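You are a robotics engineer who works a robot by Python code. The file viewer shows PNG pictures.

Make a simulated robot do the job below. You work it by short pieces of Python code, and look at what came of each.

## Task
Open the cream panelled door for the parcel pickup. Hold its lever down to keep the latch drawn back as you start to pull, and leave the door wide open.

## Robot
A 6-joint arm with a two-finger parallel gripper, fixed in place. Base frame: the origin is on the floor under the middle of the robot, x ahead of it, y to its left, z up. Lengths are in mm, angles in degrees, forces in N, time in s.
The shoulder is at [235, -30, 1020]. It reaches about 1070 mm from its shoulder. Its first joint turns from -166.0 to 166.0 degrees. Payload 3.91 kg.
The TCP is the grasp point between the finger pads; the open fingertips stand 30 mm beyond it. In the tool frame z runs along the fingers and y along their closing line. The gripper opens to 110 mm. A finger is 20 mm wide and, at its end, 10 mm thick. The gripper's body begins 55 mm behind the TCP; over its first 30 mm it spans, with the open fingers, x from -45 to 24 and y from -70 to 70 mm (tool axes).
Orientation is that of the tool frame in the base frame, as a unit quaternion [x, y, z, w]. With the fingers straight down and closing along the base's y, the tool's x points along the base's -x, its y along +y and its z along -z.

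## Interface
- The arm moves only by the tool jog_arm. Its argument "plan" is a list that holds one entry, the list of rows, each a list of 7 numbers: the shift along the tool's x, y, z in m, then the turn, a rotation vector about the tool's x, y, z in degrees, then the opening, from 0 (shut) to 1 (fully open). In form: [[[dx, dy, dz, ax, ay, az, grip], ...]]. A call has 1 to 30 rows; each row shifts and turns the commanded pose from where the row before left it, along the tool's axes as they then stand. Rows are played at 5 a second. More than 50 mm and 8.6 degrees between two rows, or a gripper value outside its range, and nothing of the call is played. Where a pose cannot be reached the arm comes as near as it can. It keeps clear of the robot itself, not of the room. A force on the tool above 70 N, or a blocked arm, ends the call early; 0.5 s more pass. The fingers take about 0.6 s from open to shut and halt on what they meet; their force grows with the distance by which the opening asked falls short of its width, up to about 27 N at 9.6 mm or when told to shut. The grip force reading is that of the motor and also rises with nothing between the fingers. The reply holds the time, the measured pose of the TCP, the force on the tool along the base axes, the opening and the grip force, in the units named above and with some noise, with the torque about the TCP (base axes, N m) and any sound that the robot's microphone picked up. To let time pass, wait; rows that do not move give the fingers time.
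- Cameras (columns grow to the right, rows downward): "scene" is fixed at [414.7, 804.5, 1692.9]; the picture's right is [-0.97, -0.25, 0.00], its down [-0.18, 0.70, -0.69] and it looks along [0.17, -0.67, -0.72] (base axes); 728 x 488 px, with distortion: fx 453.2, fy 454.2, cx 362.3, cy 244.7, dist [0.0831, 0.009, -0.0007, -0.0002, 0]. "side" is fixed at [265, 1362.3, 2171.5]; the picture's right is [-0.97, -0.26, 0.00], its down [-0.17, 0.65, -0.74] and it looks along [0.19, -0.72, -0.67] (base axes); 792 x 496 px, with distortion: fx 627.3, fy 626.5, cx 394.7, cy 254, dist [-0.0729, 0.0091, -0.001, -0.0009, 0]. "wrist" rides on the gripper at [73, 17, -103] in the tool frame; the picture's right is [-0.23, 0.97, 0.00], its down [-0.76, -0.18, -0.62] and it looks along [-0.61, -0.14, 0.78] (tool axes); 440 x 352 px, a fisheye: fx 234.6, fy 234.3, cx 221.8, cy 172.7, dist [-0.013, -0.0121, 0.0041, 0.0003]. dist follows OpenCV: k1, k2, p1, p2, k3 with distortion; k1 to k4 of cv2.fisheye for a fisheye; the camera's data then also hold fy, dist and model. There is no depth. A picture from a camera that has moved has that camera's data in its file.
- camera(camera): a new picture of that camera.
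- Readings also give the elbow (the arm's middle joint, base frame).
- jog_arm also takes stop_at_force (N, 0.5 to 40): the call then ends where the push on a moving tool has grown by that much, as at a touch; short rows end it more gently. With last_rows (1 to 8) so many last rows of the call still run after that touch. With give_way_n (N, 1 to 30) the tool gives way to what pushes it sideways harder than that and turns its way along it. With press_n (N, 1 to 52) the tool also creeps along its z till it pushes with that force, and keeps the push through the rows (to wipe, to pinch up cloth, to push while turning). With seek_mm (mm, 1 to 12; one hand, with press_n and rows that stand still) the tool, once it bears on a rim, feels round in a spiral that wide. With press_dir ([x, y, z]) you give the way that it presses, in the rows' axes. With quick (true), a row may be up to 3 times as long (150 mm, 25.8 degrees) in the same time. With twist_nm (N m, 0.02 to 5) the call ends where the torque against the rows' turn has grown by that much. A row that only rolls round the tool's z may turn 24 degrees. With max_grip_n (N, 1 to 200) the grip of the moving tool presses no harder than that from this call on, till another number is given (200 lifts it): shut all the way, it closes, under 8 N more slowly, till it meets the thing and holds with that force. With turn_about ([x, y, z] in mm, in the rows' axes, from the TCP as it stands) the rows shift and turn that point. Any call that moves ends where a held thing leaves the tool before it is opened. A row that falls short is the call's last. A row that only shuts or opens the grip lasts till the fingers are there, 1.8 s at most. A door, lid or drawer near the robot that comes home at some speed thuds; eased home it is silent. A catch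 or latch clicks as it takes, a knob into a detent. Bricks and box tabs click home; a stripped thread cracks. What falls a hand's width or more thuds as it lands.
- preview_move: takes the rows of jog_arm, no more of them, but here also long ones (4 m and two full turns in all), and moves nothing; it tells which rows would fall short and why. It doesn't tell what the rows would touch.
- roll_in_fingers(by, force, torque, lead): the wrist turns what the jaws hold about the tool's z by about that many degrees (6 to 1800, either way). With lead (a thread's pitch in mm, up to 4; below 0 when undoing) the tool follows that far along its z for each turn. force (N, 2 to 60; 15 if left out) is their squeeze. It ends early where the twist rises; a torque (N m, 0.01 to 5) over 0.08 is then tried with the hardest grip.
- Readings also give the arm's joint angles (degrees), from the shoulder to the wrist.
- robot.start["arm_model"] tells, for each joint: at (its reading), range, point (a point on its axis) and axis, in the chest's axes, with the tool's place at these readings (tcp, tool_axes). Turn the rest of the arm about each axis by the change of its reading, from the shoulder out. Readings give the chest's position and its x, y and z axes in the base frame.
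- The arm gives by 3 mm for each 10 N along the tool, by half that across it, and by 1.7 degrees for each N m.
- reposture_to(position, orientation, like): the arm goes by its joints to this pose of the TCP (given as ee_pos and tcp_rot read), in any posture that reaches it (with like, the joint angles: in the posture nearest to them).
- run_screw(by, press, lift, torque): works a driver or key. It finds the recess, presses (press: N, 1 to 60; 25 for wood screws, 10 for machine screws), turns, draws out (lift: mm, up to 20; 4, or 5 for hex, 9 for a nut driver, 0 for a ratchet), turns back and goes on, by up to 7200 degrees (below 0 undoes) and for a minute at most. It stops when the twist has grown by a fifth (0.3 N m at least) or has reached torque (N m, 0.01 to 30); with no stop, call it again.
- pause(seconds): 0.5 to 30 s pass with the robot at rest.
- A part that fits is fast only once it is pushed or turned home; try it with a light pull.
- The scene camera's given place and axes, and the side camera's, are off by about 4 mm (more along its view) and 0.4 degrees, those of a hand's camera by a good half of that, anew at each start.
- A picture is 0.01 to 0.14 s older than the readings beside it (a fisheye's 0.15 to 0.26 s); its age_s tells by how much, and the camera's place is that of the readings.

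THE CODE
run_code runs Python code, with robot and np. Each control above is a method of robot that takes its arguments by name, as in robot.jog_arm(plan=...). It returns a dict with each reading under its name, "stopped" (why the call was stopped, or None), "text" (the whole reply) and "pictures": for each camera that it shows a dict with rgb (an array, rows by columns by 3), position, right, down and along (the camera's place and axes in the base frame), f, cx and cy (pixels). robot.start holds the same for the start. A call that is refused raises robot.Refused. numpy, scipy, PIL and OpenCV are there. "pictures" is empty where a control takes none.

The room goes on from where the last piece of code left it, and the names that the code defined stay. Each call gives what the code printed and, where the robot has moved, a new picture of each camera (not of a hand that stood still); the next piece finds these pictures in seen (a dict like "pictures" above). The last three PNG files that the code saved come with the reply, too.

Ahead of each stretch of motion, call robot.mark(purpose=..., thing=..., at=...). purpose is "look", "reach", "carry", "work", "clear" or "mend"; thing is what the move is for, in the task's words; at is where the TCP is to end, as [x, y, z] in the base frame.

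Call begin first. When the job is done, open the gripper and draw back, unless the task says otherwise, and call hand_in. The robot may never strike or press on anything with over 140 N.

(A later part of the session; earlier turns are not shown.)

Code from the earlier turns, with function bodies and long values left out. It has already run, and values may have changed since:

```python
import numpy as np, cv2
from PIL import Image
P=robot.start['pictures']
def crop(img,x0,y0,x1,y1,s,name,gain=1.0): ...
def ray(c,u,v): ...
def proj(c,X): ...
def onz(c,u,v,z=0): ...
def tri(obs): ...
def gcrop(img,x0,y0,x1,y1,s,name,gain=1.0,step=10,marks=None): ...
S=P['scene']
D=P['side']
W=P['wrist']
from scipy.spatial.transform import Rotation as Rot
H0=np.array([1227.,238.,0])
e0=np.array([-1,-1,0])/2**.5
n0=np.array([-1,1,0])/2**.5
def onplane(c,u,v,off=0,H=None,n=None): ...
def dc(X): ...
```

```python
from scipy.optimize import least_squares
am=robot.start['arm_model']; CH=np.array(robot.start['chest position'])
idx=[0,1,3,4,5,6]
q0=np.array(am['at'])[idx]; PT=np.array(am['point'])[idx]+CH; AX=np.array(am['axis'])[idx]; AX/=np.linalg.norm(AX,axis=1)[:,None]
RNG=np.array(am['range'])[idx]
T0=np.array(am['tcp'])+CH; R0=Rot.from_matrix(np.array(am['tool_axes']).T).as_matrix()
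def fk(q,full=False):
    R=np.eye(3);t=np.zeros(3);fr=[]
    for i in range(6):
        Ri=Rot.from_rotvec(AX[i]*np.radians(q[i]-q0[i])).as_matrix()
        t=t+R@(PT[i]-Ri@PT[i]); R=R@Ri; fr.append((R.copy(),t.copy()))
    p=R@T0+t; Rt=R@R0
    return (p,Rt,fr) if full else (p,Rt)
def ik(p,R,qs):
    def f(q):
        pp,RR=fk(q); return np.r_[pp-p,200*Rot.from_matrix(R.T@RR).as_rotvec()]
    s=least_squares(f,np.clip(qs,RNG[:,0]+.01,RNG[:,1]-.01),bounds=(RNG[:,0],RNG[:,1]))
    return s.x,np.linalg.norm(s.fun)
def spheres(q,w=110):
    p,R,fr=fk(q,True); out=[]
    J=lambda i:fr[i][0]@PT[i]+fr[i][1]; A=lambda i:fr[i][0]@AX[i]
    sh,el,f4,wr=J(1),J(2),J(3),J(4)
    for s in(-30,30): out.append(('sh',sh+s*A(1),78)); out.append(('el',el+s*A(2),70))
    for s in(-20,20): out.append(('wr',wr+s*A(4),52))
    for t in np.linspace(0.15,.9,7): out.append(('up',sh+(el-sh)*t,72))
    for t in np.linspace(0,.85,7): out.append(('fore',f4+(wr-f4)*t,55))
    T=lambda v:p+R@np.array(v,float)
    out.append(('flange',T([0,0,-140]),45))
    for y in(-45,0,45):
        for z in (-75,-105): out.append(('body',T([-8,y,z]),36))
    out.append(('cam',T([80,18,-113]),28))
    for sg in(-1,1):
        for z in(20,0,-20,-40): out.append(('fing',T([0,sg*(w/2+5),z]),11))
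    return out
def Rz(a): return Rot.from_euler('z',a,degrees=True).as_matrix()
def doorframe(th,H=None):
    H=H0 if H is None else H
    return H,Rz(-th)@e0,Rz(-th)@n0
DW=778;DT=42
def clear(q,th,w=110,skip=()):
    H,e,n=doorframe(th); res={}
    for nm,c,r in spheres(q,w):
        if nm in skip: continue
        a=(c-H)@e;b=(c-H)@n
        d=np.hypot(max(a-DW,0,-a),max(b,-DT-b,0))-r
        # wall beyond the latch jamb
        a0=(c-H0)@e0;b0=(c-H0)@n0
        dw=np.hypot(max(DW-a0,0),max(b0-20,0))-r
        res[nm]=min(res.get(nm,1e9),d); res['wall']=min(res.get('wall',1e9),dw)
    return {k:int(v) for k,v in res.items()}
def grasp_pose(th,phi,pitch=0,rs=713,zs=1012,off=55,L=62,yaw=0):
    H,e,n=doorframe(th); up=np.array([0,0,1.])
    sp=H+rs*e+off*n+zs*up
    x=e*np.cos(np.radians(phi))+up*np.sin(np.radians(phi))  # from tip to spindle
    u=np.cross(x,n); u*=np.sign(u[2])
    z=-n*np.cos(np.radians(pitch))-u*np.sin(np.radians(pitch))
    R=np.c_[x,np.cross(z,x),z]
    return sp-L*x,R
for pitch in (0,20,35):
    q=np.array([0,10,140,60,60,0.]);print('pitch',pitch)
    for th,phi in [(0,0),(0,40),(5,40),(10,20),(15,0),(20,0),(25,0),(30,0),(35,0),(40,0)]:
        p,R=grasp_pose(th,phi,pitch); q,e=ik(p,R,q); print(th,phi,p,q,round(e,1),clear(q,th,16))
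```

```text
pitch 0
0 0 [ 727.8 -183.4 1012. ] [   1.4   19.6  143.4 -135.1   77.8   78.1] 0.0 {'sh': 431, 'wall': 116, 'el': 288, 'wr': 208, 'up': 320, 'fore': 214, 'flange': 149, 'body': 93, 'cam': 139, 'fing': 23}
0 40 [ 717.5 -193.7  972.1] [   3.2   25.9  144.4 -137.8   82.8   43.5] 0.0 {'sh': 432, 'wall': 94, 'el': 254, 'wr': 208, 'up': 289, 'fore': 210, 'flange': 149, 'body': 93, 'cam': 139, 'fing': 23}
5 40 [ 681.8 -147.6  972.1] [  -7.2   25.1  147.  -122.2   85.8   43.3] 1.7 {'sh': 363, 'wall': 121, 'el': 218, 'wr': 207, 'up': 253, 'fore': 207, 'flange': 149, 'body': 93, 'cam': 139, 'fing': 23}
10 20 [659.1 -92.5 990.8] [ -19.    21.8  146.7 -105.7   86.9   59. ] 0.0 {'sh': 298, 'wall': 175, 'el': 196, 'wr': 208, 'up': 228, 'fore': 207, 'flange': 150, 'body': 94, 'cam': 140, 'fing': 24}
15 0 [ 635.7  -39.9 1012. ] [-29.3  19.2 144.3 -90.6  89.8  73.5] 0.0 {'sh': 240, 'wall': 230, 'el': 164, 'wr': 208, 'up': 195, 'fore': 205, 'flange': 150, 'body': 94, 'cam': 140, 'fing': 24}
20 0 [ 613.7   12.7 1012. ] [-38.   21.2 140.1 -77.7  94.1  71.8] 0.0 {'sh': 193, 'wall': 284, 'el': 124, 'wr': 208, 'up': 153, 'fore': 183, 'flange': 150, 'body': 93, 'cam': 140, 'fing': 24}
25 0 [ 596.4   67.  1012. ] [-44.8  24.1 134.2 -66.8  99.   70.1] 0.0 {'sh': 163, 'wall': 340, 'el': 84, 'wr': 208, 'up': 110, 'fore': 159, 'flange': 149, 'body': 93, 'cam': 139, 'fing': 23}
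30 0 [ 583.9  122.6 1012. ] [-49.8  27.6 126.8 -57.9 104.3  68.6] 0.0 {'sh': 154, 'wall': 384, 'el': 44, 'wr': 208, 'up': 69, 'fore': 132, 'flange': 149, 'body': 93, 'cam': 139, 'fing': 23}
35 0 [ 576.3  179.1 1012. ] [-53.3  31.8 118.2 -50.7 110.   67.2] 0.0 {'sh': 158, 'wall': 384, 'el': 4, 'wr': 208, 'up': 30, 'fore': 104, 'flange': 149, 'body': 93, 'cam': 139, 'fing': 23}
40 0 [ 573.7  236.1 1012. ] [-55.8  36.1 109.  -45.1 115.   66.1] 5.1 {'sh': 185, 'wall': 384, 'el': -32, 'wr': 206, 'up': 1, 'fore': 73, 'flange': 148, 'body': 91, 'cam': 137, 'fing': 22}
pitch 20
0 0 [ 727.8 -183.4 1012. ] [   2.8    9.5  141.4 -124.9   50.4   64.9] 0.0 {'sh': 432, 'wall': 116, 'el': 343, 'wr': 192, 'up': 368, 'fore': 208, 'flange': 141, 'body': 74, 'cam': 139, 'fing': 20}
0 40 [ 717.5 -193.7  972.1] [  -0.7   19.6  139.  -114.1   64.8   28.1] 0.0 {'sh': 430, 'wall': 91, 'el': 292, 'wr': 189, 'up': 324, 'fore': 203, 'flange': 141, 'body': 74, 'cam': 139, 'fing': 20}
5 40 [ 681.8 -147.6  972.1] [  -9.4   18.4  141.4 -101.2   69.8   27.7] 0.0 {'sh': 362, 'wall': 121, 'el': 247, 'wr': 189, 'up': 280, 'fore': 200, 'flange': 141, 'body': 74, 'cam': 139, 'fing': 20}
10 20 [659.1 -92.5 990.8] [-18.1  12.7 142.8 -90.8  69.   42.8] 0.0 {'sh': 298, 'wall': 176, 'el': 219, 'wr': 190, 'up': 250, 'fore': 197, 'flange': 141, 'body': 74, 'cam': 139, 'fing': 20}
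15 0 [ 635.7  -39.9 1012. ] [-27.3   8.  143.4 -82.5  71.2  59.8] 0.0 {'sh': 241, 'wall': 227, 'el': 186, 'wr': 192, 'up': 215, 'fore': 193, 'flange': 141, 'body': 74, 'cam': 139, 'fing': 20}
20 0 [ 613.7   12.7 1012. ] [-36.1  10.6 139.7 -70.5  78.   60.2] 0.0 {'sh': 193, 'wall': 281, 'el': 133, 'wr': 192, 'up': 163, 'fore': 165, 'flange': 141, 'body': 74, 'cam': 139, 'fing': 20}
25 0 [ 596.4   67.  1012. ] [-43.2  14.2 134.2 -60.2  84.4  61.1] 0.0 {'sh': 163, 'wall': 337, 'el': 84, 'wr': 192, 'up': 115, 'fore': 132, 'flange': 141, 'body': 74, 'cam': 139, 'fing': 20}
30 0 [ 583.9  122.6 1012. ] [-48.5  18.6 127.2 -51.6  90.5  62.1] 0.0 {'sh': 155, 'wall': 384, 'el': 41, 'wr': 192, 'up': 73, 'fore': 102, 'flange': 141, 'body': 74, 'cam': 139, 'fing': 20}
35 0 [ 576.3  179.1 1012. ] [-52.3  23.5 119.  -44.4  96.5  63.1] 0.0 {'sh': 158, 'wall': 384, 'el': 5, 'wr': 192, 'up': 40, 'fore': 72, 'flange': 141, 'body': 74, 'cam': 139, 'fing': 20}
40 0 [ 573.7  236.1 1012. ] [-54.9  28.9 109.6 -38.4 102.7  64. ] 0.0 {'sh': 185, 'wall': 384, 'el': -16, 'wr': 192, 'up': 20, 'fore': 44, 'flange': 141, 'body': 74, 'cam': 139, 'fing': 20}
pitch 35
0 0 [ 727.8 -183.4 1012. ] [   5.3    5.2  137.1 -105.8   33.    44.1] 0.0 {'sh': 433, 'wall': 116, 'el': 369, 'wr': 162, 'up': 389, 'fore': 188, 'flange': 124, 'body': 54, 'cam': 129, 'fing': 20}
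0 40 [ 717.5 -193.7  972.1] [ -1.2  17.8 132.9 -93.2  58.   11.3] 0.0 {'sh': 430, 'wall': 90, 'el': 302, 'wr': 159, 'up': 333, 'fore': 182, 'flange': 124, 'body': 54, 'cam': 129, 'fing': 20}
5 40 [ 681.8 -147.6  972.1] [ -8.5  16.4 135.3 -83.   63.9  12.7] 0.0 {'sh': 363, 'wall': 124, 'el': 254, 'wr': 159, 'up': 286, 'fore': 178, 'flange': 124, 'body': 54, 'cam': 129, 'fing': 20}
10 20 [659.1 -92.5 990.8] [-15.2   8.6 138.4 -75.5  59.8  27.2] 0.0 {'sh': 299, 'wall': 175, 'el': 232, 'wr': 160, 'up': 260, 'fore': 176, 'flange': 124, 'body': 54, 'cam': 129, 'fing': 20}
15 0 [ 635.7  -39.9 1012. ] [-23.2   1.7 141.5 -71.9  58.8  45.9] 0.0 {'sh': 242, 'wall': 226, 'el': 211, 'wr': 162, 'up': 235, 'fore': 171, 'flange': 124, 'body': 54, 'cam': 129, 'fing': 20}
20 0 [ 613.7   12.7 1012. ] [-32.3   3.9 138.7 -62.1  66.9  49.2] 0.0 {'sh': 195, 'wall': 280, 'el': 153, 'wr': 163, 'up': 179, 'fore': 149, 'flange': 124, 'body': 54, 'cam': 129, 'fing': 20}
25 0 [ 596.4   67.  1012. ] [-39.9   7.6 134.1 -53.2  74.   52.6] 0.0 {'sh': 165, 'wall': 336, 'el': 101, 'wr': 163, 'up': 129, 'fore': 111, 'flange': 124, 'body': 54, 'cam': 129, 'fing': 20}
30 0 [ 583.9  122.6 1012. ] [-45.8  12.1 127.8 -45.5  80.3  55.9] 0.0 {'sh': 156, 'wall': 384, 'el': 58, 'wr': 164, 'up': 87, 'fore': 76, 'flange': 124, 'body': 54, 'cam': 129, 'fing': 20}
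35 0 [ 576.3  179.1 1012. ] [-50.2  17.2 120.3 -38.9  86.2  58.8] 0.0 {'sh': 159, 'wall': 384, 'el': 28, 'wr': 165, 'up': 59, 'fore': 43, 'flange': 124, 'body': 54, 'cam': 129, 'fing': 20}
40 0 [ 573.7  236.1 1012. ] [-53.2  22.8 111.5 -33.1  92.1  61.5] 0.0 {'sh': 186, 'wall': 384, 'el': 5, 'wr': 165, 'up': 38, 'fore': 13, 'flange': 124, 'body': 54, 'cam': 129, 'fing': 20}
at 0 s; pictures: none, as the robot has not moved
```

```python
from scipy.spatial.transform import Slerp
def pose_of(r): return np.array(r['ee_pos'],float),Rot.from_quat(r['tcp_rot']).as_matrix()
def q_of(r): return np.array(r['joint angles'],float)[idx]
def rows_from(p,R,path):
    rows=[]
    for pp,RR,g in path:
        d=R.T@(pp-p)/1000; a=np.degrees(Rot.from_matrix(R.T@RR).as_rotvec())
        rows.append([*map(float,d),*map(float,a),float(g)]); p,R=pp,RR
    return rows
def ease(t): return t*t*(3-2*t)
def line(p0,Ra,g0,p1,Rb,g1,n,e=ease):
    sl=Slerp([0,1],Rot.from_matrix([Ra,Rb]))
    return [(p0+(p1-p0)*e(k/n),sl(e(k/n)).as_matrix(),g0+(g1-g0)*e(k/n)) for k in range(1,n+1)]
def check(path,q,th,show=True):
    for i,(p,R,g) in enumerate(path):
        q,e=ik(p,R,q); t=th[i] if np.ndim(th) else th
        if show: print(i,p,q,round(e,1),clear(q,t,g*110))
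    return q
def stats(rows):
    a=np.array(rows); print('n',len(a),'max step',np.linalg.norm(a[:,:3],axis=1).max()*1000,'max turn',np.linalg.norm(a[:,3:6],axis=1).max())
p0,Rs=pose_of(robot.start)
pg,Rg=grasp_pose(0,0,20)
pA,RA=grasp_pose(0,0,35); pA=pA-105*grasp_pose(0,0,28)[1][:,2]
path=line(p0,Rs,1,pA,RA,0.6,14)
qA=check(path,q0,0)
rows=rows_from(p0,Rs,path);stats(rows)
print(robot.preview_move(plan=[rows])['text'])
check(line(pA,RA,.6,pg,Rg,.5,6),qA,0)
```

```text
0 [ 518.1  103.2 1176.9] [-25.8 -21.  123.7  -1.   77.2  25.4] 0.0 {'sh': 421, 'wall': 346, 'el': 500, 'wr': 338, 'up': 461, 'fore': 368, 'flange': 363, 'body': 333, 'cam': 448, 'fing': 351}
1 [ 524.1   94.1 1172.1] [-25.3 -20.7 124.2  -3.4  76.5  23.8] 0.0 {'sh': 421, 'wall': 338, 'el': 500, 'wr': 335, 'up': 461, 'fore': 365, 'flange': 357, 'body': 324, 'cam': 440, 'fing': 340}
2 [ 533.3   80.  1164.7] [-24.6 -20.2 125.   -7.   75.2  21.5] 0.0 {'sh': 421, 'wall': 327, 'el': 498, 'wr': 330, 'up': 461, 'fore': 361, 'flange': 349, 'body': 311, 'cam': 428, 'fing': 322}
3 [ 545.    62.  1155.3] [-23.6 -19.6 126.1 -11.8  73.1  18.8] 0.0 {'sh': 421, 'wall': 310, 'el': 497, 'wr': 325, 'up': 461, 'fore': 356, 'flange': 338, 'body': 295, 'cam': 412, 'fing': 299}
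4 [ 558.6   41.1 1144.4] [-22.4 -18.9 127.7 -17.5  70.2  16.1] 0.0 {'sh': 422, 'wall': 286, 'el': 496, 'wr': 318, 'up': 461, 'fore': 350, 'flange': 326, 'body': 277, 'cam': 393, 'fing': 273}
5 [ 573.6   18.2 1132.4] [-21.  -18.2 129.7 -24.   66.4  13.8] 0.0 {'sh': 422, 'wall': 262, 'el': 494, 'wr': 311, 'up': 461, 'fore': 343, 'flange': 312, 'body': 258, 'cam': 371, 'fing': 246}
6 [ 589.1   -5.7 1119.9] [-19.2 -17.3 132.  -31.2  61.9  12.3] 0.0 {'sh': 423, 'wall': 238, 'el': 492, 'wr': 303, 'up': 460, 'fore': 335, 'flange': 298, 'body': 238, 'cam': 347, 'fing': 219}
7 [ 604.7  -29.6 1107.5] [-17.2 -16.3 134.5 -39.3  56.8  12. ] 0.0 {'sh': 423, 'wall': 215, 'el': 489, 'wr': 295, 'up': 460, 'fore': 326, 'flange': 282, 'body': 218, 'cam': 323, 'fing': 192}
8 [ 619.6  -52.5 1095.5] [-14.8 -15.  137.  -48.2  51.7  13.2] 0.0 {'sh': 424, 'wall': 195, 'el': 485, 'wr': 285, 'up': 459, 'fore': 317, 'flange': 267, 'body': 200, 'cam': 298, 'fing': 167}
9 [ 633.2  -73.4 1084.6] [-12.3 -13.5 139.2 -58.   47.1  16. ] 0.0 {'sh': 425, 'wall': 177, 'el': 479, 'wr': 276, 'up': 458, 'fore': 307, 'flange': 252, 'body': 183, 'cam': 275, 'fing': 145}
10 [ 645.   -91.4 1075.1] [ -9.9 -11.9 141.  -68.   43.4  20.3] 0.0 {'sh': 426, 'wall': 163, 'el': 472, 'wr': 267, 'up': 457, 'fore': 297, 'flange': 238, 'body': 168, 'cam': 254, 'fing': 126}
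11 [ 654.1 -105.5 1067.8] [ -7.7 -10.3 142.4 -77.   41.1  24.9] 0.0 {'sh': 427, 'wall': 152, 'el': 464, 'wr': 260, 'up': 456, 'fore': 288, 'flange': 227, 'body': 157, 'cam': 237, 'fing': 111}
12 [ 660.1 -114.6 1063. ] [ -6.3  -9.2 143.1 -83.6  39.8  28.5] 0.0 {'sh': 428, 'wall': 146, 'el': 459, 'wr': 255, 'up': 455, 'fore': 282, 'flange': 220, 'body': 150, 'cam': 226, 'fing': 101}
13 [ 662.2 -117.9 1061.3] [ -5.7  -8.8 143.4 -86.   39.5  29.9] 0.0 {'sh': 428, 'wall': 144, 'el': 456, 'wr': 253, 'up': 455, 'fore': 280, 'flange': 217, 'body': 147, 'cam': 222, 'fing': 98}
n 14 max step 31.113927501385643 max turn 7.428937938400072
every row is in reach
0 [ 667.1 -122.7 1057.6] [ -5.1  -7.6 143.5 -89.5  39.5  33. ] 0.0 {'sh': 428, 'wall': 140, 'el': 449, 'wr': 249, 'up': 454, 'fore': 275, 'flange': 212, 'body': 142, 'cam': 216, 'fing': 92}
1 [ 679.2 -134.9 1048.5] [ -3.4  -4.4 143.5 -98.   40.3  40.7] 0.0 {'sh': 429, 'wall': 132, 'el': 430, 'wr': 239, 'up': 446, 'fore': 263, 'flange': 198, 'body': 128, 'cam': 201, 'fing': 76}
2 [ 695.  -150.7 1036.6] [  -1.4   -0.1  143.2 -108.3   42.6   50. ] 0.0 {'sh': 430, 'wall': 124, 'el': 404, 'wr': 225, 'up': 422, 'fore': 246, 'flange': 180, 'body': 111, 'cam': 181, 'fing': 56}
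3 [ 710.8 -166.4 1024.8] [   0.6    4.4  142.5 -117.1   45.9   58. ] 0.0 {'sh': 431, 'wall': 118, 'el': 375, 'wr': 210, 'up': 396, 'fore': 228, 'flange': 162, 'body': 93, 'cam': 161, 'fing': 36}
4 [ 722.9 -178.6 1015.7] [   2.2    8.   141.8 -122.9   49.1   63.1] 0.0 {'sh': 431, 'wall': 116, 'el': 352, 'wr': 197, 'up': 376, 'fore': 214, 'flange': 147, 'body': 79, 'cam': 145, 'fing': 20}
5 [ 727.8 -183.4 1012. ] [   2.8    9.5  141.4 -124.9   50.4   64.9] 0.0 {'sh': 432, 'wall': 116, 'el': 343, 'wr': 192, 'up': 368, 'fore': 208, 'flange': 141, 'body': 74, 'cam': 139, 'fing': 14}
at 0 s; pictures: scene, wrist, side
```

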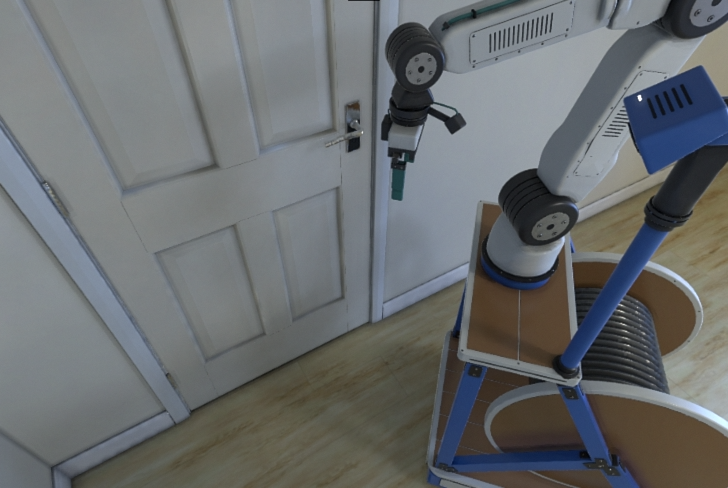

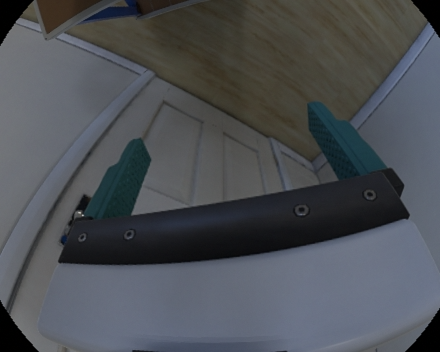

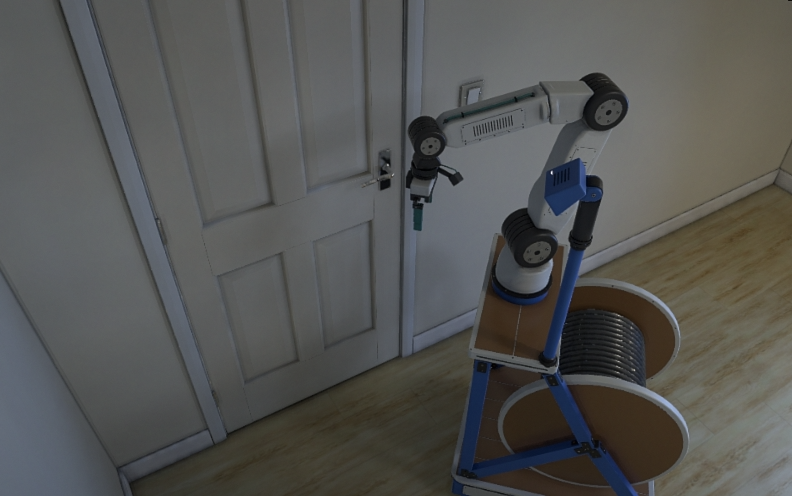

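```python
robot.mark(purpose="reach",thing="the door's lever",at=[float(v) for v in pA])
r=robot.jog_arm(plan=[rows]); print(r['text'])
cmd=(pA.copy(),RA.copy())
pm,Rm=pose_of(r); print(pm-pA,np.degrees(Rot.from_matrix(RA.T@Rm).as_rotvec()))
W1=robot.camera(camera='wrist')['pictures']['wrist']
print({k:v for k,v in W1.items() if k!='rgb'})
gcrop(W1['rgb'],0,0,440,352,3,'c1.png',1.3,20)
```

```text
clock: 3.5
ee_pos: [661.0, -117.8, 1060.1]
tcp_rot: [-0.338, 0.819, -0.428, 0.176]
contact_force: [-0.2, 0.3, 0.4]
moment: [-0.02, 0.01, 0.01]
gripper_width: 70.0
gripper_force: 0.0
joint angles: [-5.8, -8.8, 0.0, 143.5, -86.1, 39.7, 30.1]
elbow: [211.5, -32.5, 1448.1]
joints allow a turn about the tool's z of: [140.0, -200.0]
chest position: [234.8, -0.1, 1020.1]
chest axes: [[1.0, 0.0, -0.0001], [0.0, 1.0, 0.0], [0.0001, 0.0, 1.0]]
[-1.2  0.1 -1.2] [0.2 0.2 0.1]
{'position': array([ 543.5, -102.3, 1104.6]), 'right': array([-0.2,  0.6, -0.8]), 'down': array([0.3, 0.8, 0.5]), 'along': array([ 0.9, -0.1, -0.3]), 'f': 234.6, 'cx': 221.8, 'cy': 172.7, 'fy': 234.3, 'dist': array([-0., -0.,  0.,  0.]), 'model': 'fisheye', 'age_s': 0.238}
at 4 s; pictures: scene, wrist, side, c1.png
```

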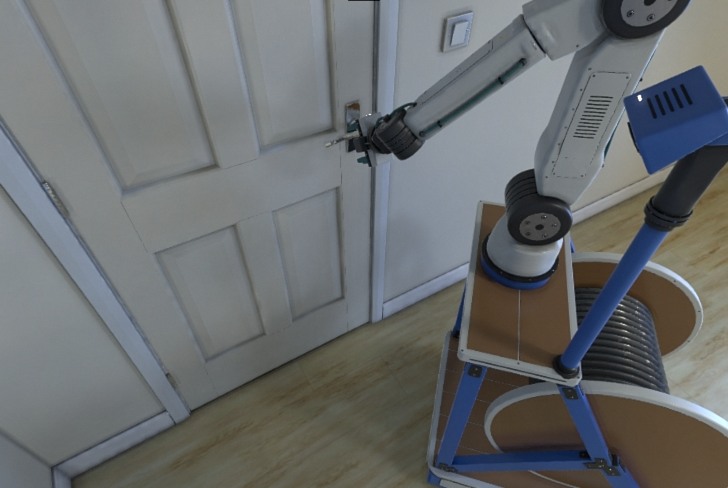

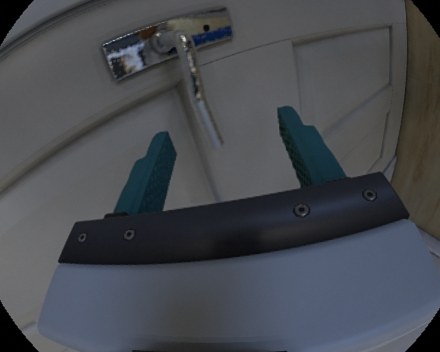

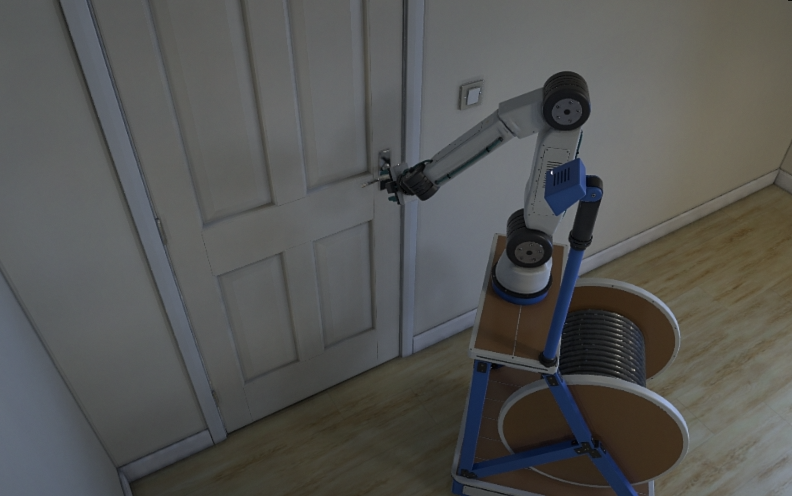

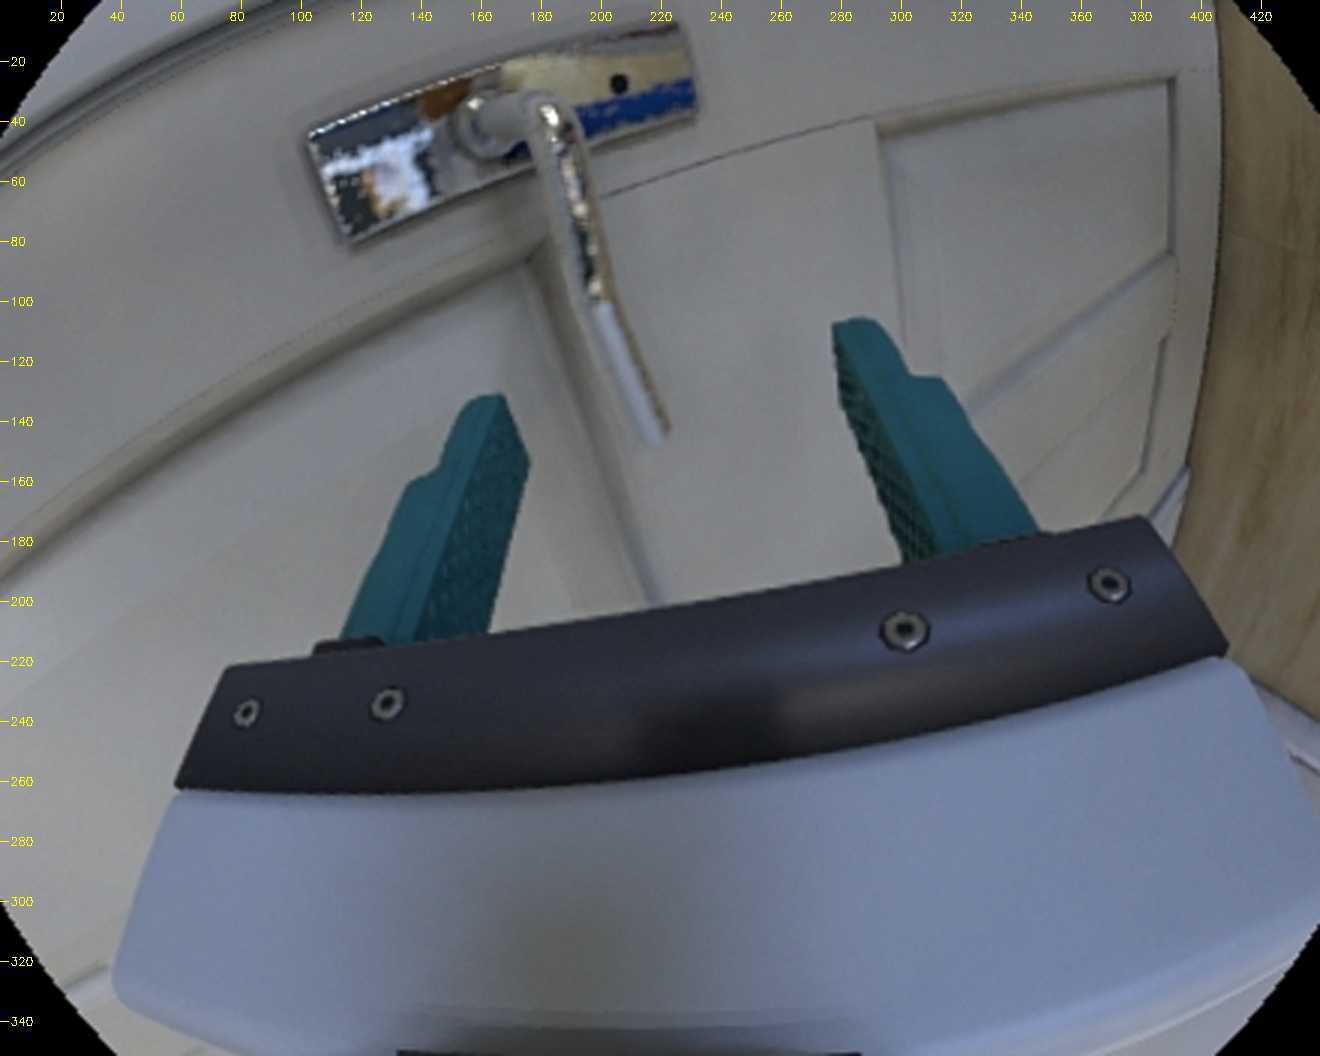

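```python
ims=[robot.camera(camera='wrist')['pictures']['wrist']['rgb'].astype(float) for _ in range(4)]
avg=np.mean(ims,0)
gcrop(avg,90,0,250,160,7,'c1.png',1.6,10)
gcrop(S['rgb'],315,90,385,165,14,'c2.png',1.4,5)
gcrop(D['rgb'],350,138,415,200,14,'c3.png',1.8,5)
```

```text
at 4 s; pictures: c1.png, c2.png, c3.png
```

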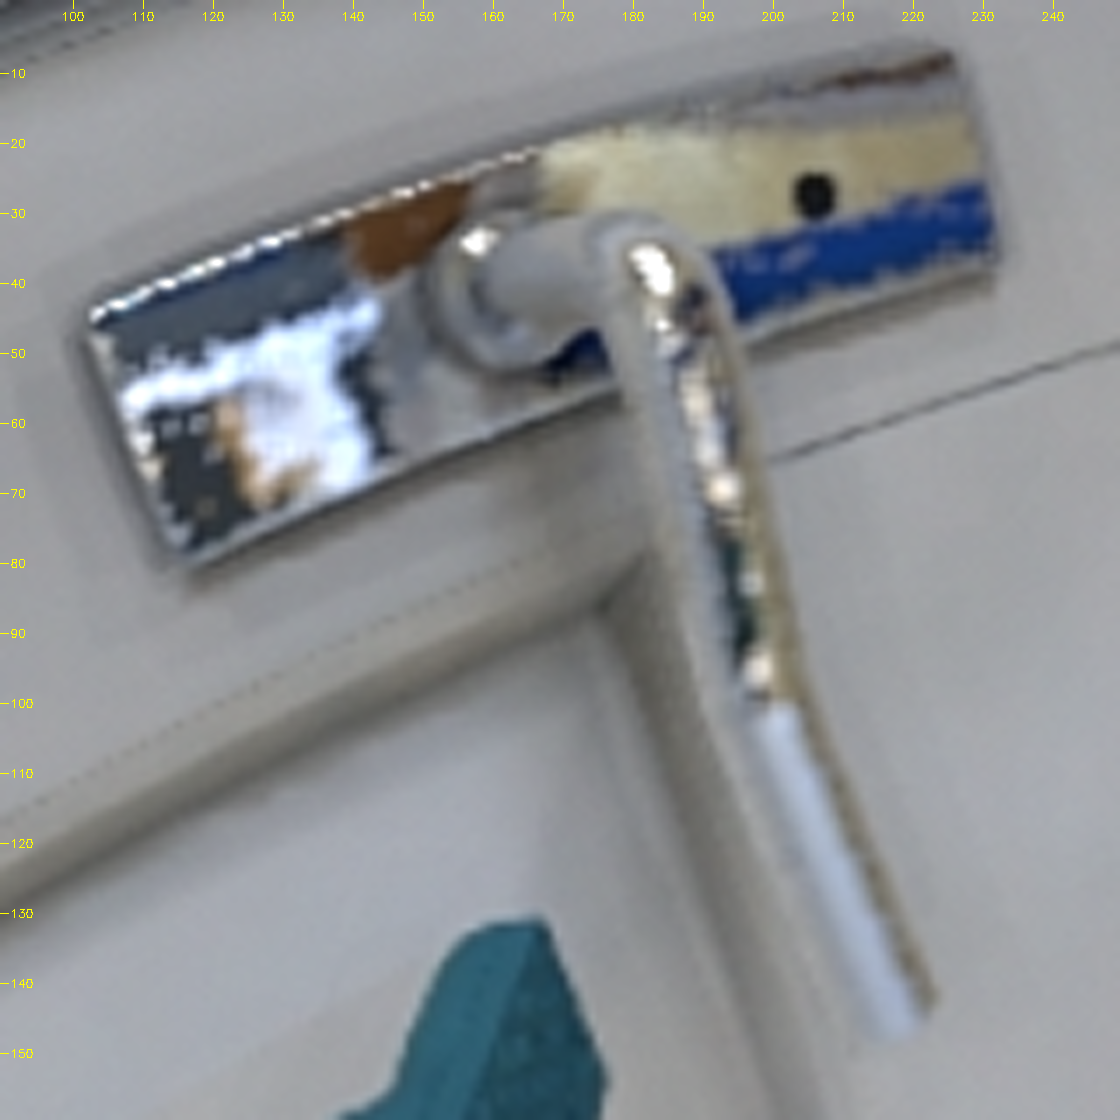

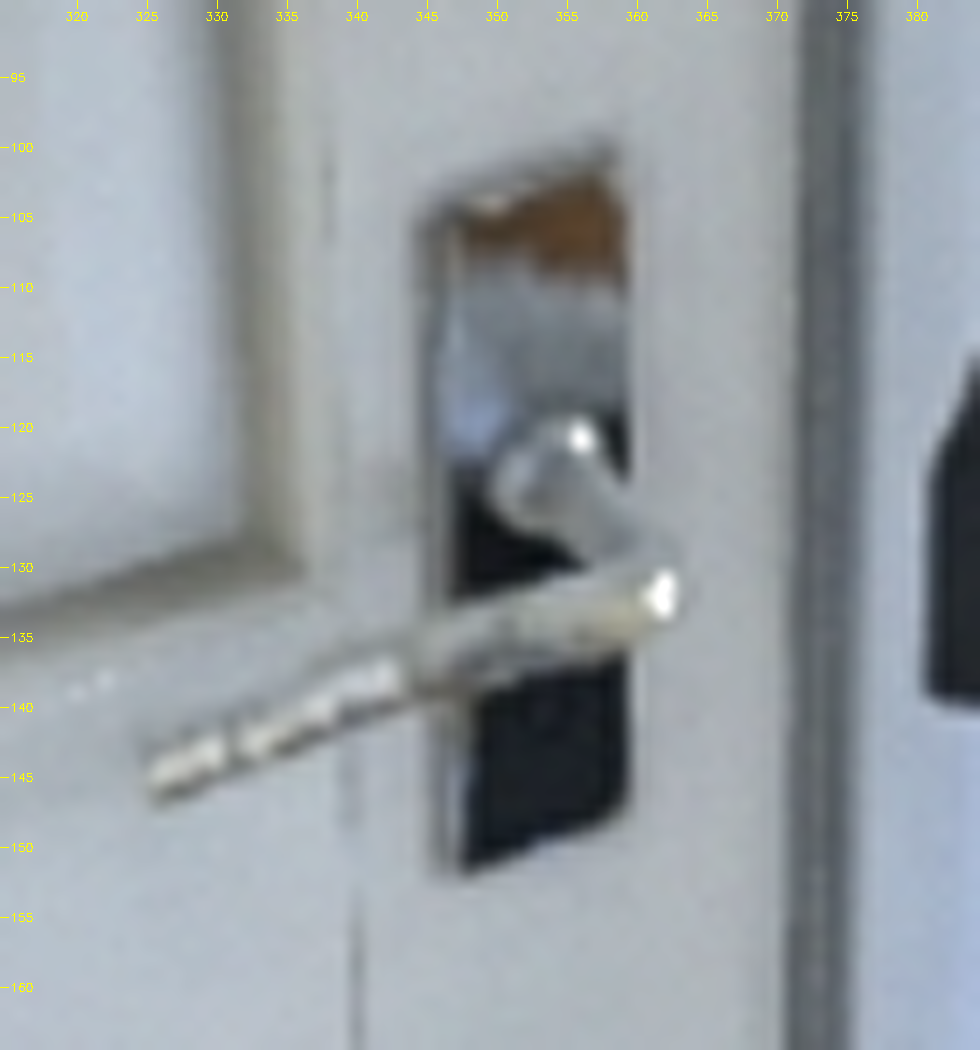

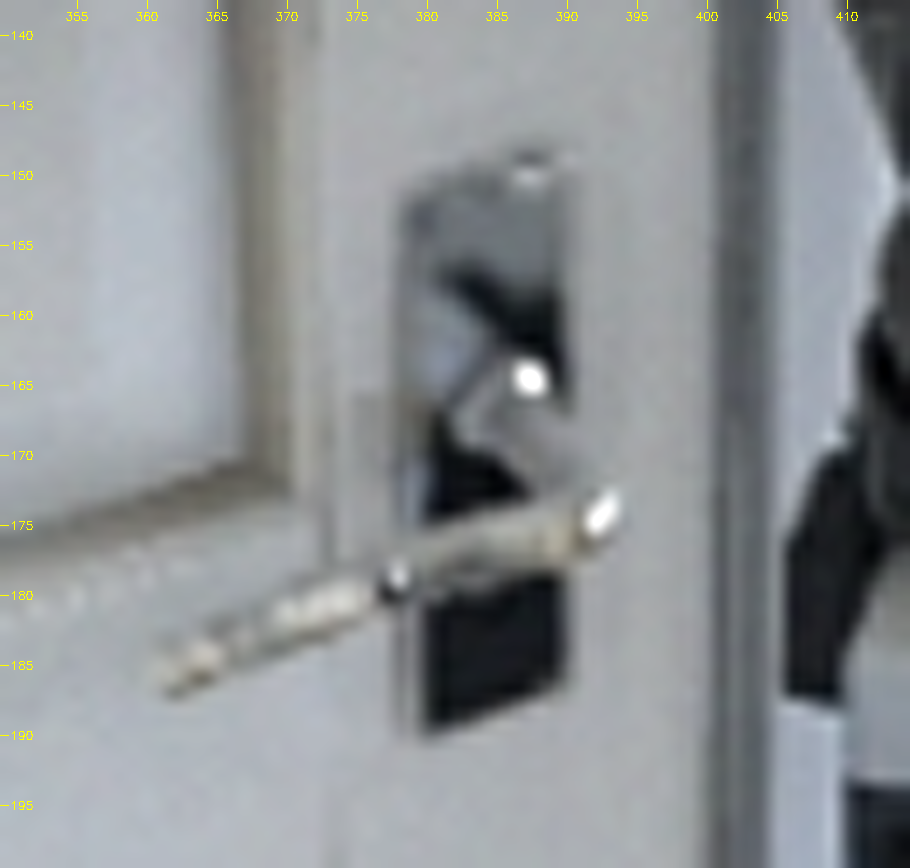

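```python
cams={'S':S,'D':D,'W0':W,'W1':W1}
obs={
'TL':{'S':(346.2,105.3),'D':(378.8,151.7),'W1':(115.5,80)},
'TR':{'S':(358.6,101),'D':(390,148.7),'W1':(102,44.5)},
'BL':{'S':(347.3,152.2),'D':(379.6,190.6),'W1':(232.5,37.5)},
'BR':{'S':(359.4,147.7),'D':(390,186.6),'W1':(226,6.8),'W0':(83,194.3)},
'elb':{'S':(360.2,131.8),'D':(391.3,174.2),'W1':(183.5,39)},
'tip':{'S':(325.2,144.6),'D':(361.2,185.5),'W1':(217.5,145)},
'sp':{'S':(353.7,123.5),'D':(385.3,166.6),'W1':(163,41)},
'p1':{'S':(205.3,362.3),'D':(244.2,384.3),'W0':(258,150.3)},
'p2':{'S':(344,297.8),'D':(374.3,329),'W0':(163.3,100.3),'W1':(391.5,25)},
'p3':{'S':(265.5,334.3),'D':(299,360.3),'W0':(223,131.5),'W1':(388.5,111)},
'p4':{'S':(292,322),'D':(324,349.3),'W0':(202.7,121.3),'W1':(391.3,84)},
'p5':{'S':(336,130.7),'D':(370.3,172.7),'W1':(183,75.5)},
'bh':{'S':(190.8,410.3),'D':(227,432.7),'W0':(268.5,137.3),'W1':(395,155)},
'bl':{'S':(368.8,321.2),'D':(398.7,355.3),'W0':(155.3,75.5)},
'cor':{'S':(72,478),'D':(131,481),'W0':(311.5,161.5)},
}
names=list(obs); cn=list(cams)
def adj(c,v):
    c=dict(c); R=Rot.from_rotvec(np.radians(v[3:])).as_matrix()
    c['position']=np.array(c['position'])+v[:3]
    for k in('right','down','along'): c[k]=R@np.array(c[k])
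    return c
X0=np.array([tri([(cams[k],*uv) for k,uv in obs[n].items()])[0] for n in names])
sig={'S':(4,.3),'D':(4,.3),'W0':(1.5,.2),'W1':(1.5,.2)}
def res(x):
    cv=x[:24].reshape(4,6); X=x[24:-2].reshape(-1,3); ang,off=x[-2:]; out=[]
    n=Rz(ang)@n0; e=Rz(ang)@e0
    for i,k in enumerate(cn):
        c=adj(cams[k],cv[i]); out+=list(cv[i,:3]/sig[k][0])+list(cv[i,3:]/sig[k][1])
        for j,nm in enumerate(names):
            if k in obs[nm]: out+=list((proj(c,X[j])[0]-obs[nm][k])/(0.6 if k!='W1' else 1.0))
    G=dict(zip(names,X)); dn=lambda k:(G[k]-H0)@n-off; de=lambda k:(G[k]-H0)@e
    out+=[dn(k)/2 for k in('p1','p2','p3','p4','p5','bh','bl')]
    out+=[(dn(k)-6)/2 for k in('TL','TR','BL','BR','sp')]
    out+=[(dn(k)-dn('TL'))/.7 for k in('TR','BL','BR')]
    out+=[G['cor'][2]/2,(G['bh'][2]-8)/3,(G['bl'][2]-G['bh'][2])/1]
    out+=[(de('TL')-de('BL'))/.7,(de('TR')-de('BR'))/.7,(G['TL'][2]-G['TR'][2])/.7,(G['BL'][2]-G['BR'][2])/.7,(de('sp')-de('elb'))/1,(G['sp'][2]-G['elb'][2])/1]
    return np.array(out)
s=least_squares(res,np.r_[np.zeros(24),X0.ravel(),0,0],loss='soft_l1')
cv=s.x[:24].reshape(4,6);X=s.x[24:-2].reshape(-1,3);print('ang,off',s.x[-2:],'rms',np.sqrt(np.mean(s.fun**2)))
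print(np.round(cv,2).tolist())
ang,off=s.x[-2:]; n1=Rz(ang)@n0;e1=Rz(ang)@e0;H1=H0+off*n1
G=dict(zip(names,X))
for nm in names: print(nm,G[nm],np.array([(G[nm]-H1)@e1,(G[nm]-H1)@n1]))
Sa,Da,W1a=adj(S,cv[0]),adj(D,cv[1]),adj(W1,cv[3])
for uv in [(183.5,39),(189,60),(194,80),(198,99),(207,122),(217.5,145)]:
    Y=onplane(W1a,*uv,(G['elb']-H1)@n1,H1,n1); print(uv,(Y-H1)@e1,Y[2])
print('hinge',[(onplane(c,*uv,5,H1,n1)-H1)@e1 for c,uv in[(Sa,(45,184)),(Sa,(66,215)),(Da,(157,219)),(Da,(164,243))]])
```

```text
ang,off [-0.1 -6. ] rms 0.5183984794672429
[[-1.48, 0.98, 1.89, -0.03, 0.06, -0.01], [-1.14, -0.53, -3.59, -0.04, 0.3, -0.06], [0.23, 0.25, -0.82, -0.02, -0.04, -0.1], [0.13, -0.31, 1.56, 0.04, -0.01, 0.01]]
TL [ 734.  -253.7 1077. ] [696.3   6. ]
TR [ 705.6 -282.2 1077. ] [736.5   5.9]
BL [ 734.  -253.6  929.2] [696.2   6.1]
BR [ 705.5 -282.2  929.2] [736.6   6. ]
elb [ 687.9 -232.4 1016.2] [713.9  53.7]
tip [ 762.2 -149.3 1016. ] [602.6  60. ]
sp [ 719.4 -266.5 1016.6] [715.7   7.3]
p1 [1150.5  152.5  244.8] [114.5  -0.5]
p2 [ 759.1 -238.2  244.9] [667.6  -0.7]
p3 [993.3  -3.8 248.6] [336.3  -0.1]
p4 [917.7 -81.4 246.2] [444.6  -1.7]
p5 [ 759.3 -239.6 1003.5] [668.4  -1.9]
bh [1229.5  234.8    4.4] [0.5 2. ]
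bl [ 675.5 -318.     4.2] [783.1   1.8]
cor [1488.6  523.8    0.6] [-387.    23.6]
(183.5, 39) 713.3431278876387 1015.6952545467983
(189, 60) 693.0363411961762 1016.3495466339778
(194, 80) 673.4339059893814 1017.2314636414985
(198, 99) 654.4987721029229 1018.8619930300441
(207, 122) 628.2833857898761 1016.6967005392179
(217.5, 145) 598.3096567749243 1012.5649116498133
hinge [np.float64(-1.5806365722204265), np.float64(-1.0772698292758367), np.float64(-2.4649938429934672), np.float64(-4.0152387383519645)]
at 4 s; pictures: none, as the robot has not moved
```

```python
H0=H1.copy(); e0=e1.copy(); n0=n1.copy(); DW=783
GP=dict(rs=715.5,zs=1017,off=56,L=75)
pg,Rg=grasp_pose(0,0,20,**GP)
path=line(cmd[0],cmd[1],.6,pg,Rg,.42,7)
check(path,q_of(r),0)
rows=rows_from(*cmd,path);stats(rows)
robot.mark(purpose="reach",thing="the door's lever",at=[float(v) for v in pg])
r=robot.jog_arm(plan=[rows]); print(r['text'])
cmd=(pg.copy(),Rg.copy())
pm,Rm=pose_of(r); print(pm-pg,np.degrees(Rot.from_matrix(Rg.T@Rm).as_rotvec()))
W2=robot.camera(camera='wrist')['pictures']['wrist']
mk=proj(W2,[G['elb'],G['tip'],G['sp'],G['TL'],G['BL'],pg,pm])
gcrop(W2['rgb'],0,0,440,352,3,'c1.png',1.5,20,mk);print(mk)
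```

```text
0 [ 666.4 -121.3 1058.8] [ -5.3  -7.8 143.4 -88.6  39.5  32.2] 0.0 {'sh': 432, 'wall': 149, 'el': 454, 'wr': 255, 'up': 458, 'fore': 281, 'flange': 218, 'body': 148, 'cam': 223, 'fing': 98}
1 [ 677.3 -130.  1052.5] [ -4.1  -5.3 143.2 -94.9  40.1  37.9] 0.0 {'sh': 432, 'wall': 143, 'el': 439, 'wr': 247, 'up': 455, 'fore': 271, 'flange': 207, 'body': 137, 'cam': 210, 'fing': 86}
2 [ 692.1 -141.9 1043.9] [  -2.6   -1.8  142.7 -103.2   41.5   45.4] 0.0 {'sh': 433, 'wall': 137, 'el': 418, 'wr': 235, 'up': 436, 'fore': 257, 'flange': 192, 'body': 122, 'cam': 194, 'fing': 69}
3 [ 708.3 -154.9 1034.4] [  -0.9    2.2  141.9 -111.2   43.9   52.6] 0.0 {'sh': 434, 'wall': 133, 'el': 393, 'wr': 221, 'up': 414, 'fore': 241, 'flange': 175, 'body': 105, 'cam': 175, 'fing': 51}
4 [ 723.2 -166.8 1025.8] [   0.5    6.   141.  -117.6   46.8   58.3] 0.0 {'sh': 434, 'wall': 131, 'el': 370, 'wr': 207, 'up': 393, 'fore': 226, 'flange': 159, 'body': 90, 'cam': 158, 'fing': 34}
5 [ 734.  -175.5 1019.5] [   1.5    8.7  140.1 -121.6   49.1   61.9] 0.0 {'sh': 435, 'wall': 131, 'el': 353, 'wr': 197, 'up': 377, 'fore': 214, 'flange': 147, 'body': 79, 'cam': 145, 'fing': 21}
6 [ 738.2 -178.9 1017. ] [   1.9    9.8  139.7 -123.    50.    63.1] 0.0 {'sh': 435, 'wall': 131, 'el': 346, 'wr': 193, 'up': 371, 'fore': 209, 'flange': 142, 'body': 75, 'cam': 140, 'fing': 16}
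n 7 max step 22.78742160400172 max turn 3.1924587673976554
clock: 6.0
ee_pos: [738.0, -178.8, 1015.3]
tcp_rot: [-0.311, 0.759, -0.529, 0.219]
contact_force: [0.3, -0.4, 0.0]
moment: [0.01, -0.01, -0.03]
gripper_width: 46.1
gripper_force: 0.1
joint angles: [2.0, 9.8, 0.0, 139.7, -122.9, 50.0, 63.3]
elbow: [348.5, -37.2, 1439.0]
joints allow a turn about the tool's z of: [110.0, -230.0]
chest position: [234.8, -0.1, 1020.1]
chest axes: [[1.0, 0.0, -0.0001], [0.0, 1.0, 0.0], [0.0001, 0.0, 1.0]]
[-0.2  0.1 -1.7] [-0.2  0.1  0.3]
[[182.4  29.8]
 [239.8 215.5]
 [167.4  30.7]
 [ 88.7  95.6]
 [290.7  30.3]
 [222.4 166.7]
 [225.4 165.6]]
at 6 s; pictures: scene, wrist, side, c1.png
```

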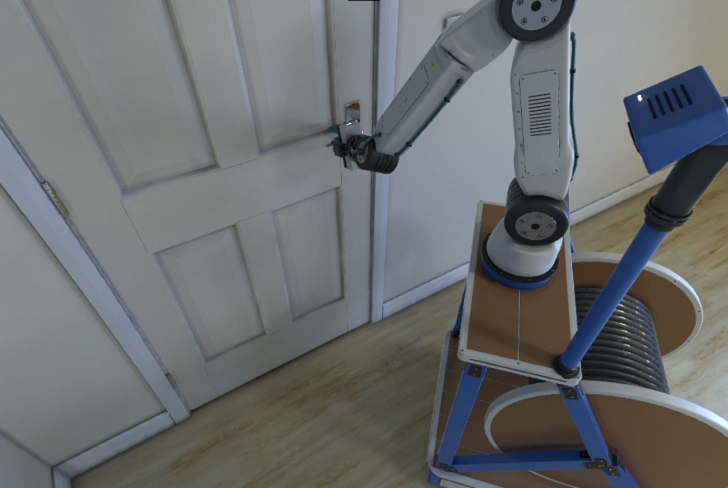

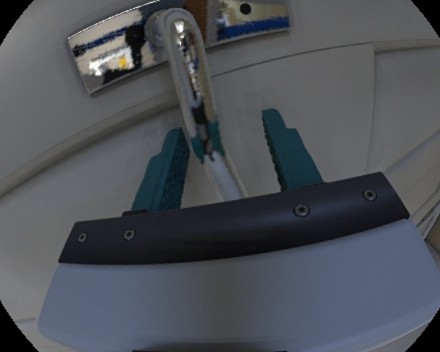

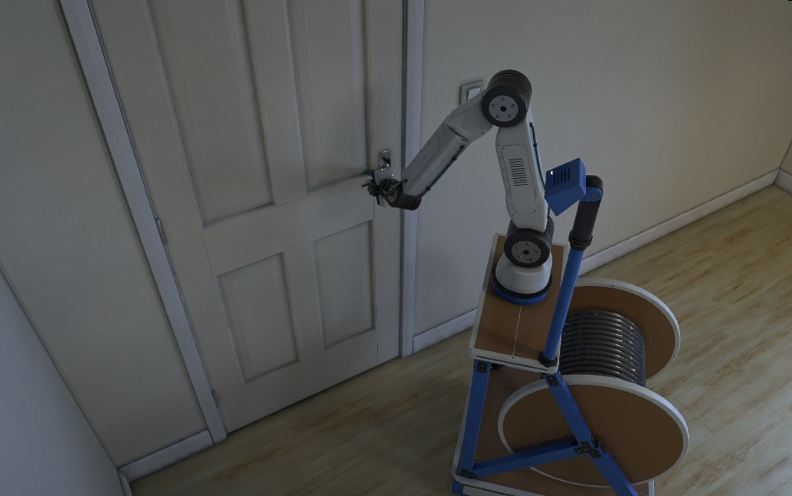

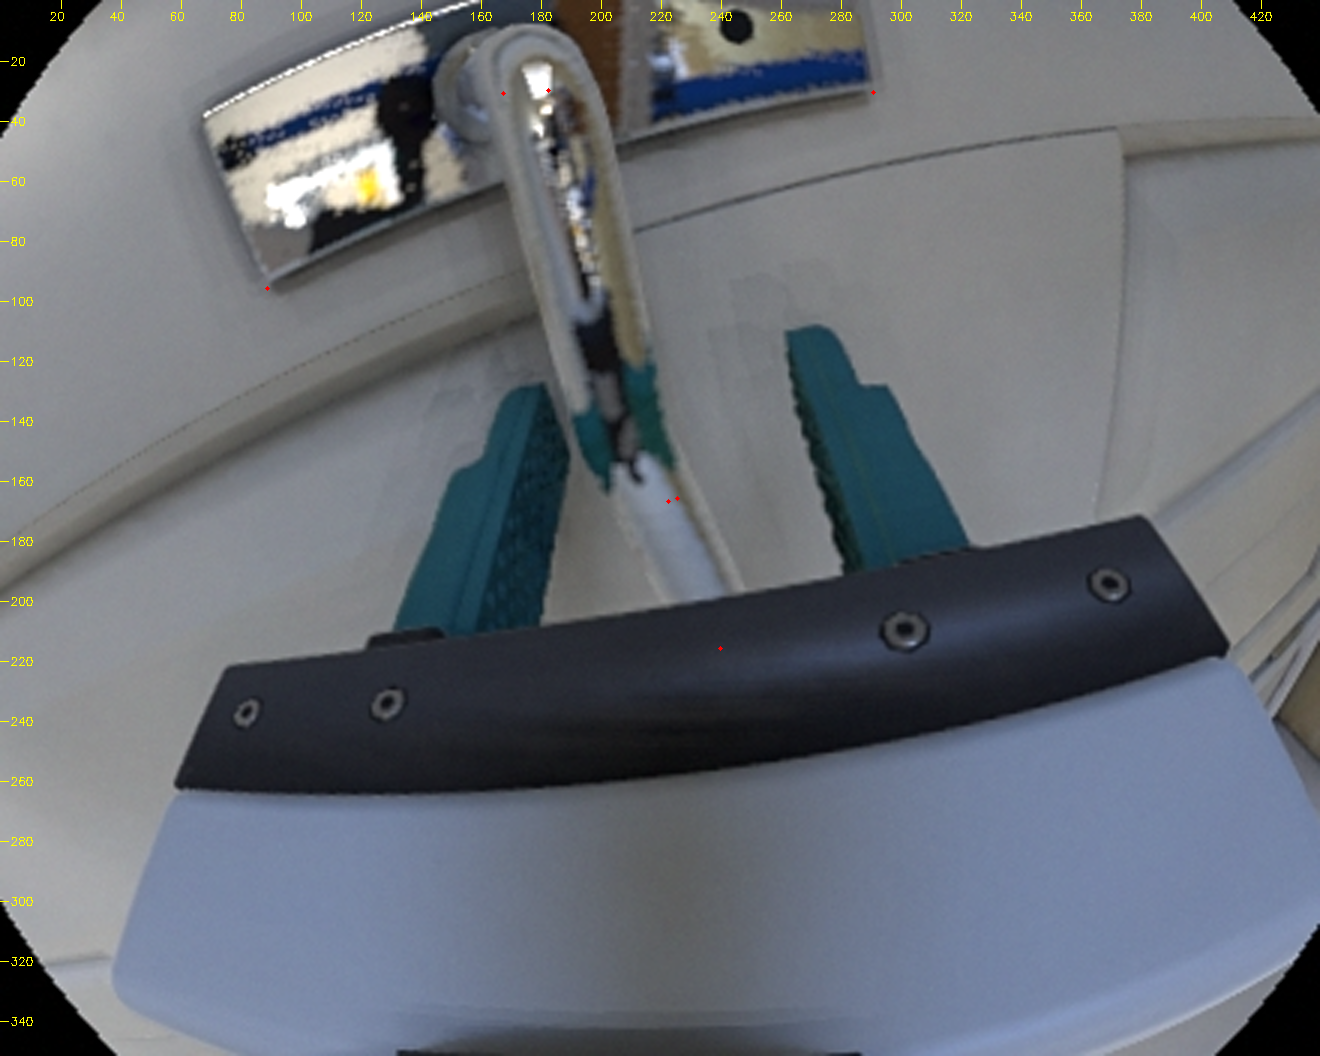

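```python
pg2=pg-3.5*Rg[:,1]
robot.mark(purpose="reach",thing="the door's lever",at=[float(v) for v in pg2])
rows=rows_from(*cmd,[(pg2,Rg,0.25),(pg2,Rg,0.0)])
r=robot.jog_arm(plan=[rows]); print(r['text'])
cmd=(pg2.copy(),Rg.copy())
pm,Rm=pose_of(r); print(pm-pg2,np.degrees(Rot.from_matrix(Rg.T@Rm).as_rotvec()))
```

```text
clock: 6.7
ee_pos: [740.4, -179.8, 1020.2]
tcp_rot: [-0.318, 0.756, -0.531, 0.215]
contact_force: [0.4, 0.1, 0.9]
moment: [-0.24, 0.34, 0.1]
gripper_width: 17.2
gripper_force: 27.2
joint angles: [2.1, 9.3, 0.0, 139.5, -122.5, 49.4, 61.6]
elbow: [343.3, -36.7, 1440.0]
joints allow a turn about the tool's z of: [110.0, -230.0]
chest position: [234.8, -0.1, 1020.1]
chest axes: [[1.0, 0.0001, -0.0001], [-0.0001, 1.0, 0.0], [0.0001, 0.0, 1.0]]
[ 1.3 -0.  -0.1] [-0.1  0.1 -0.7]
at 7 s; pictures: scene, wrist, side
```

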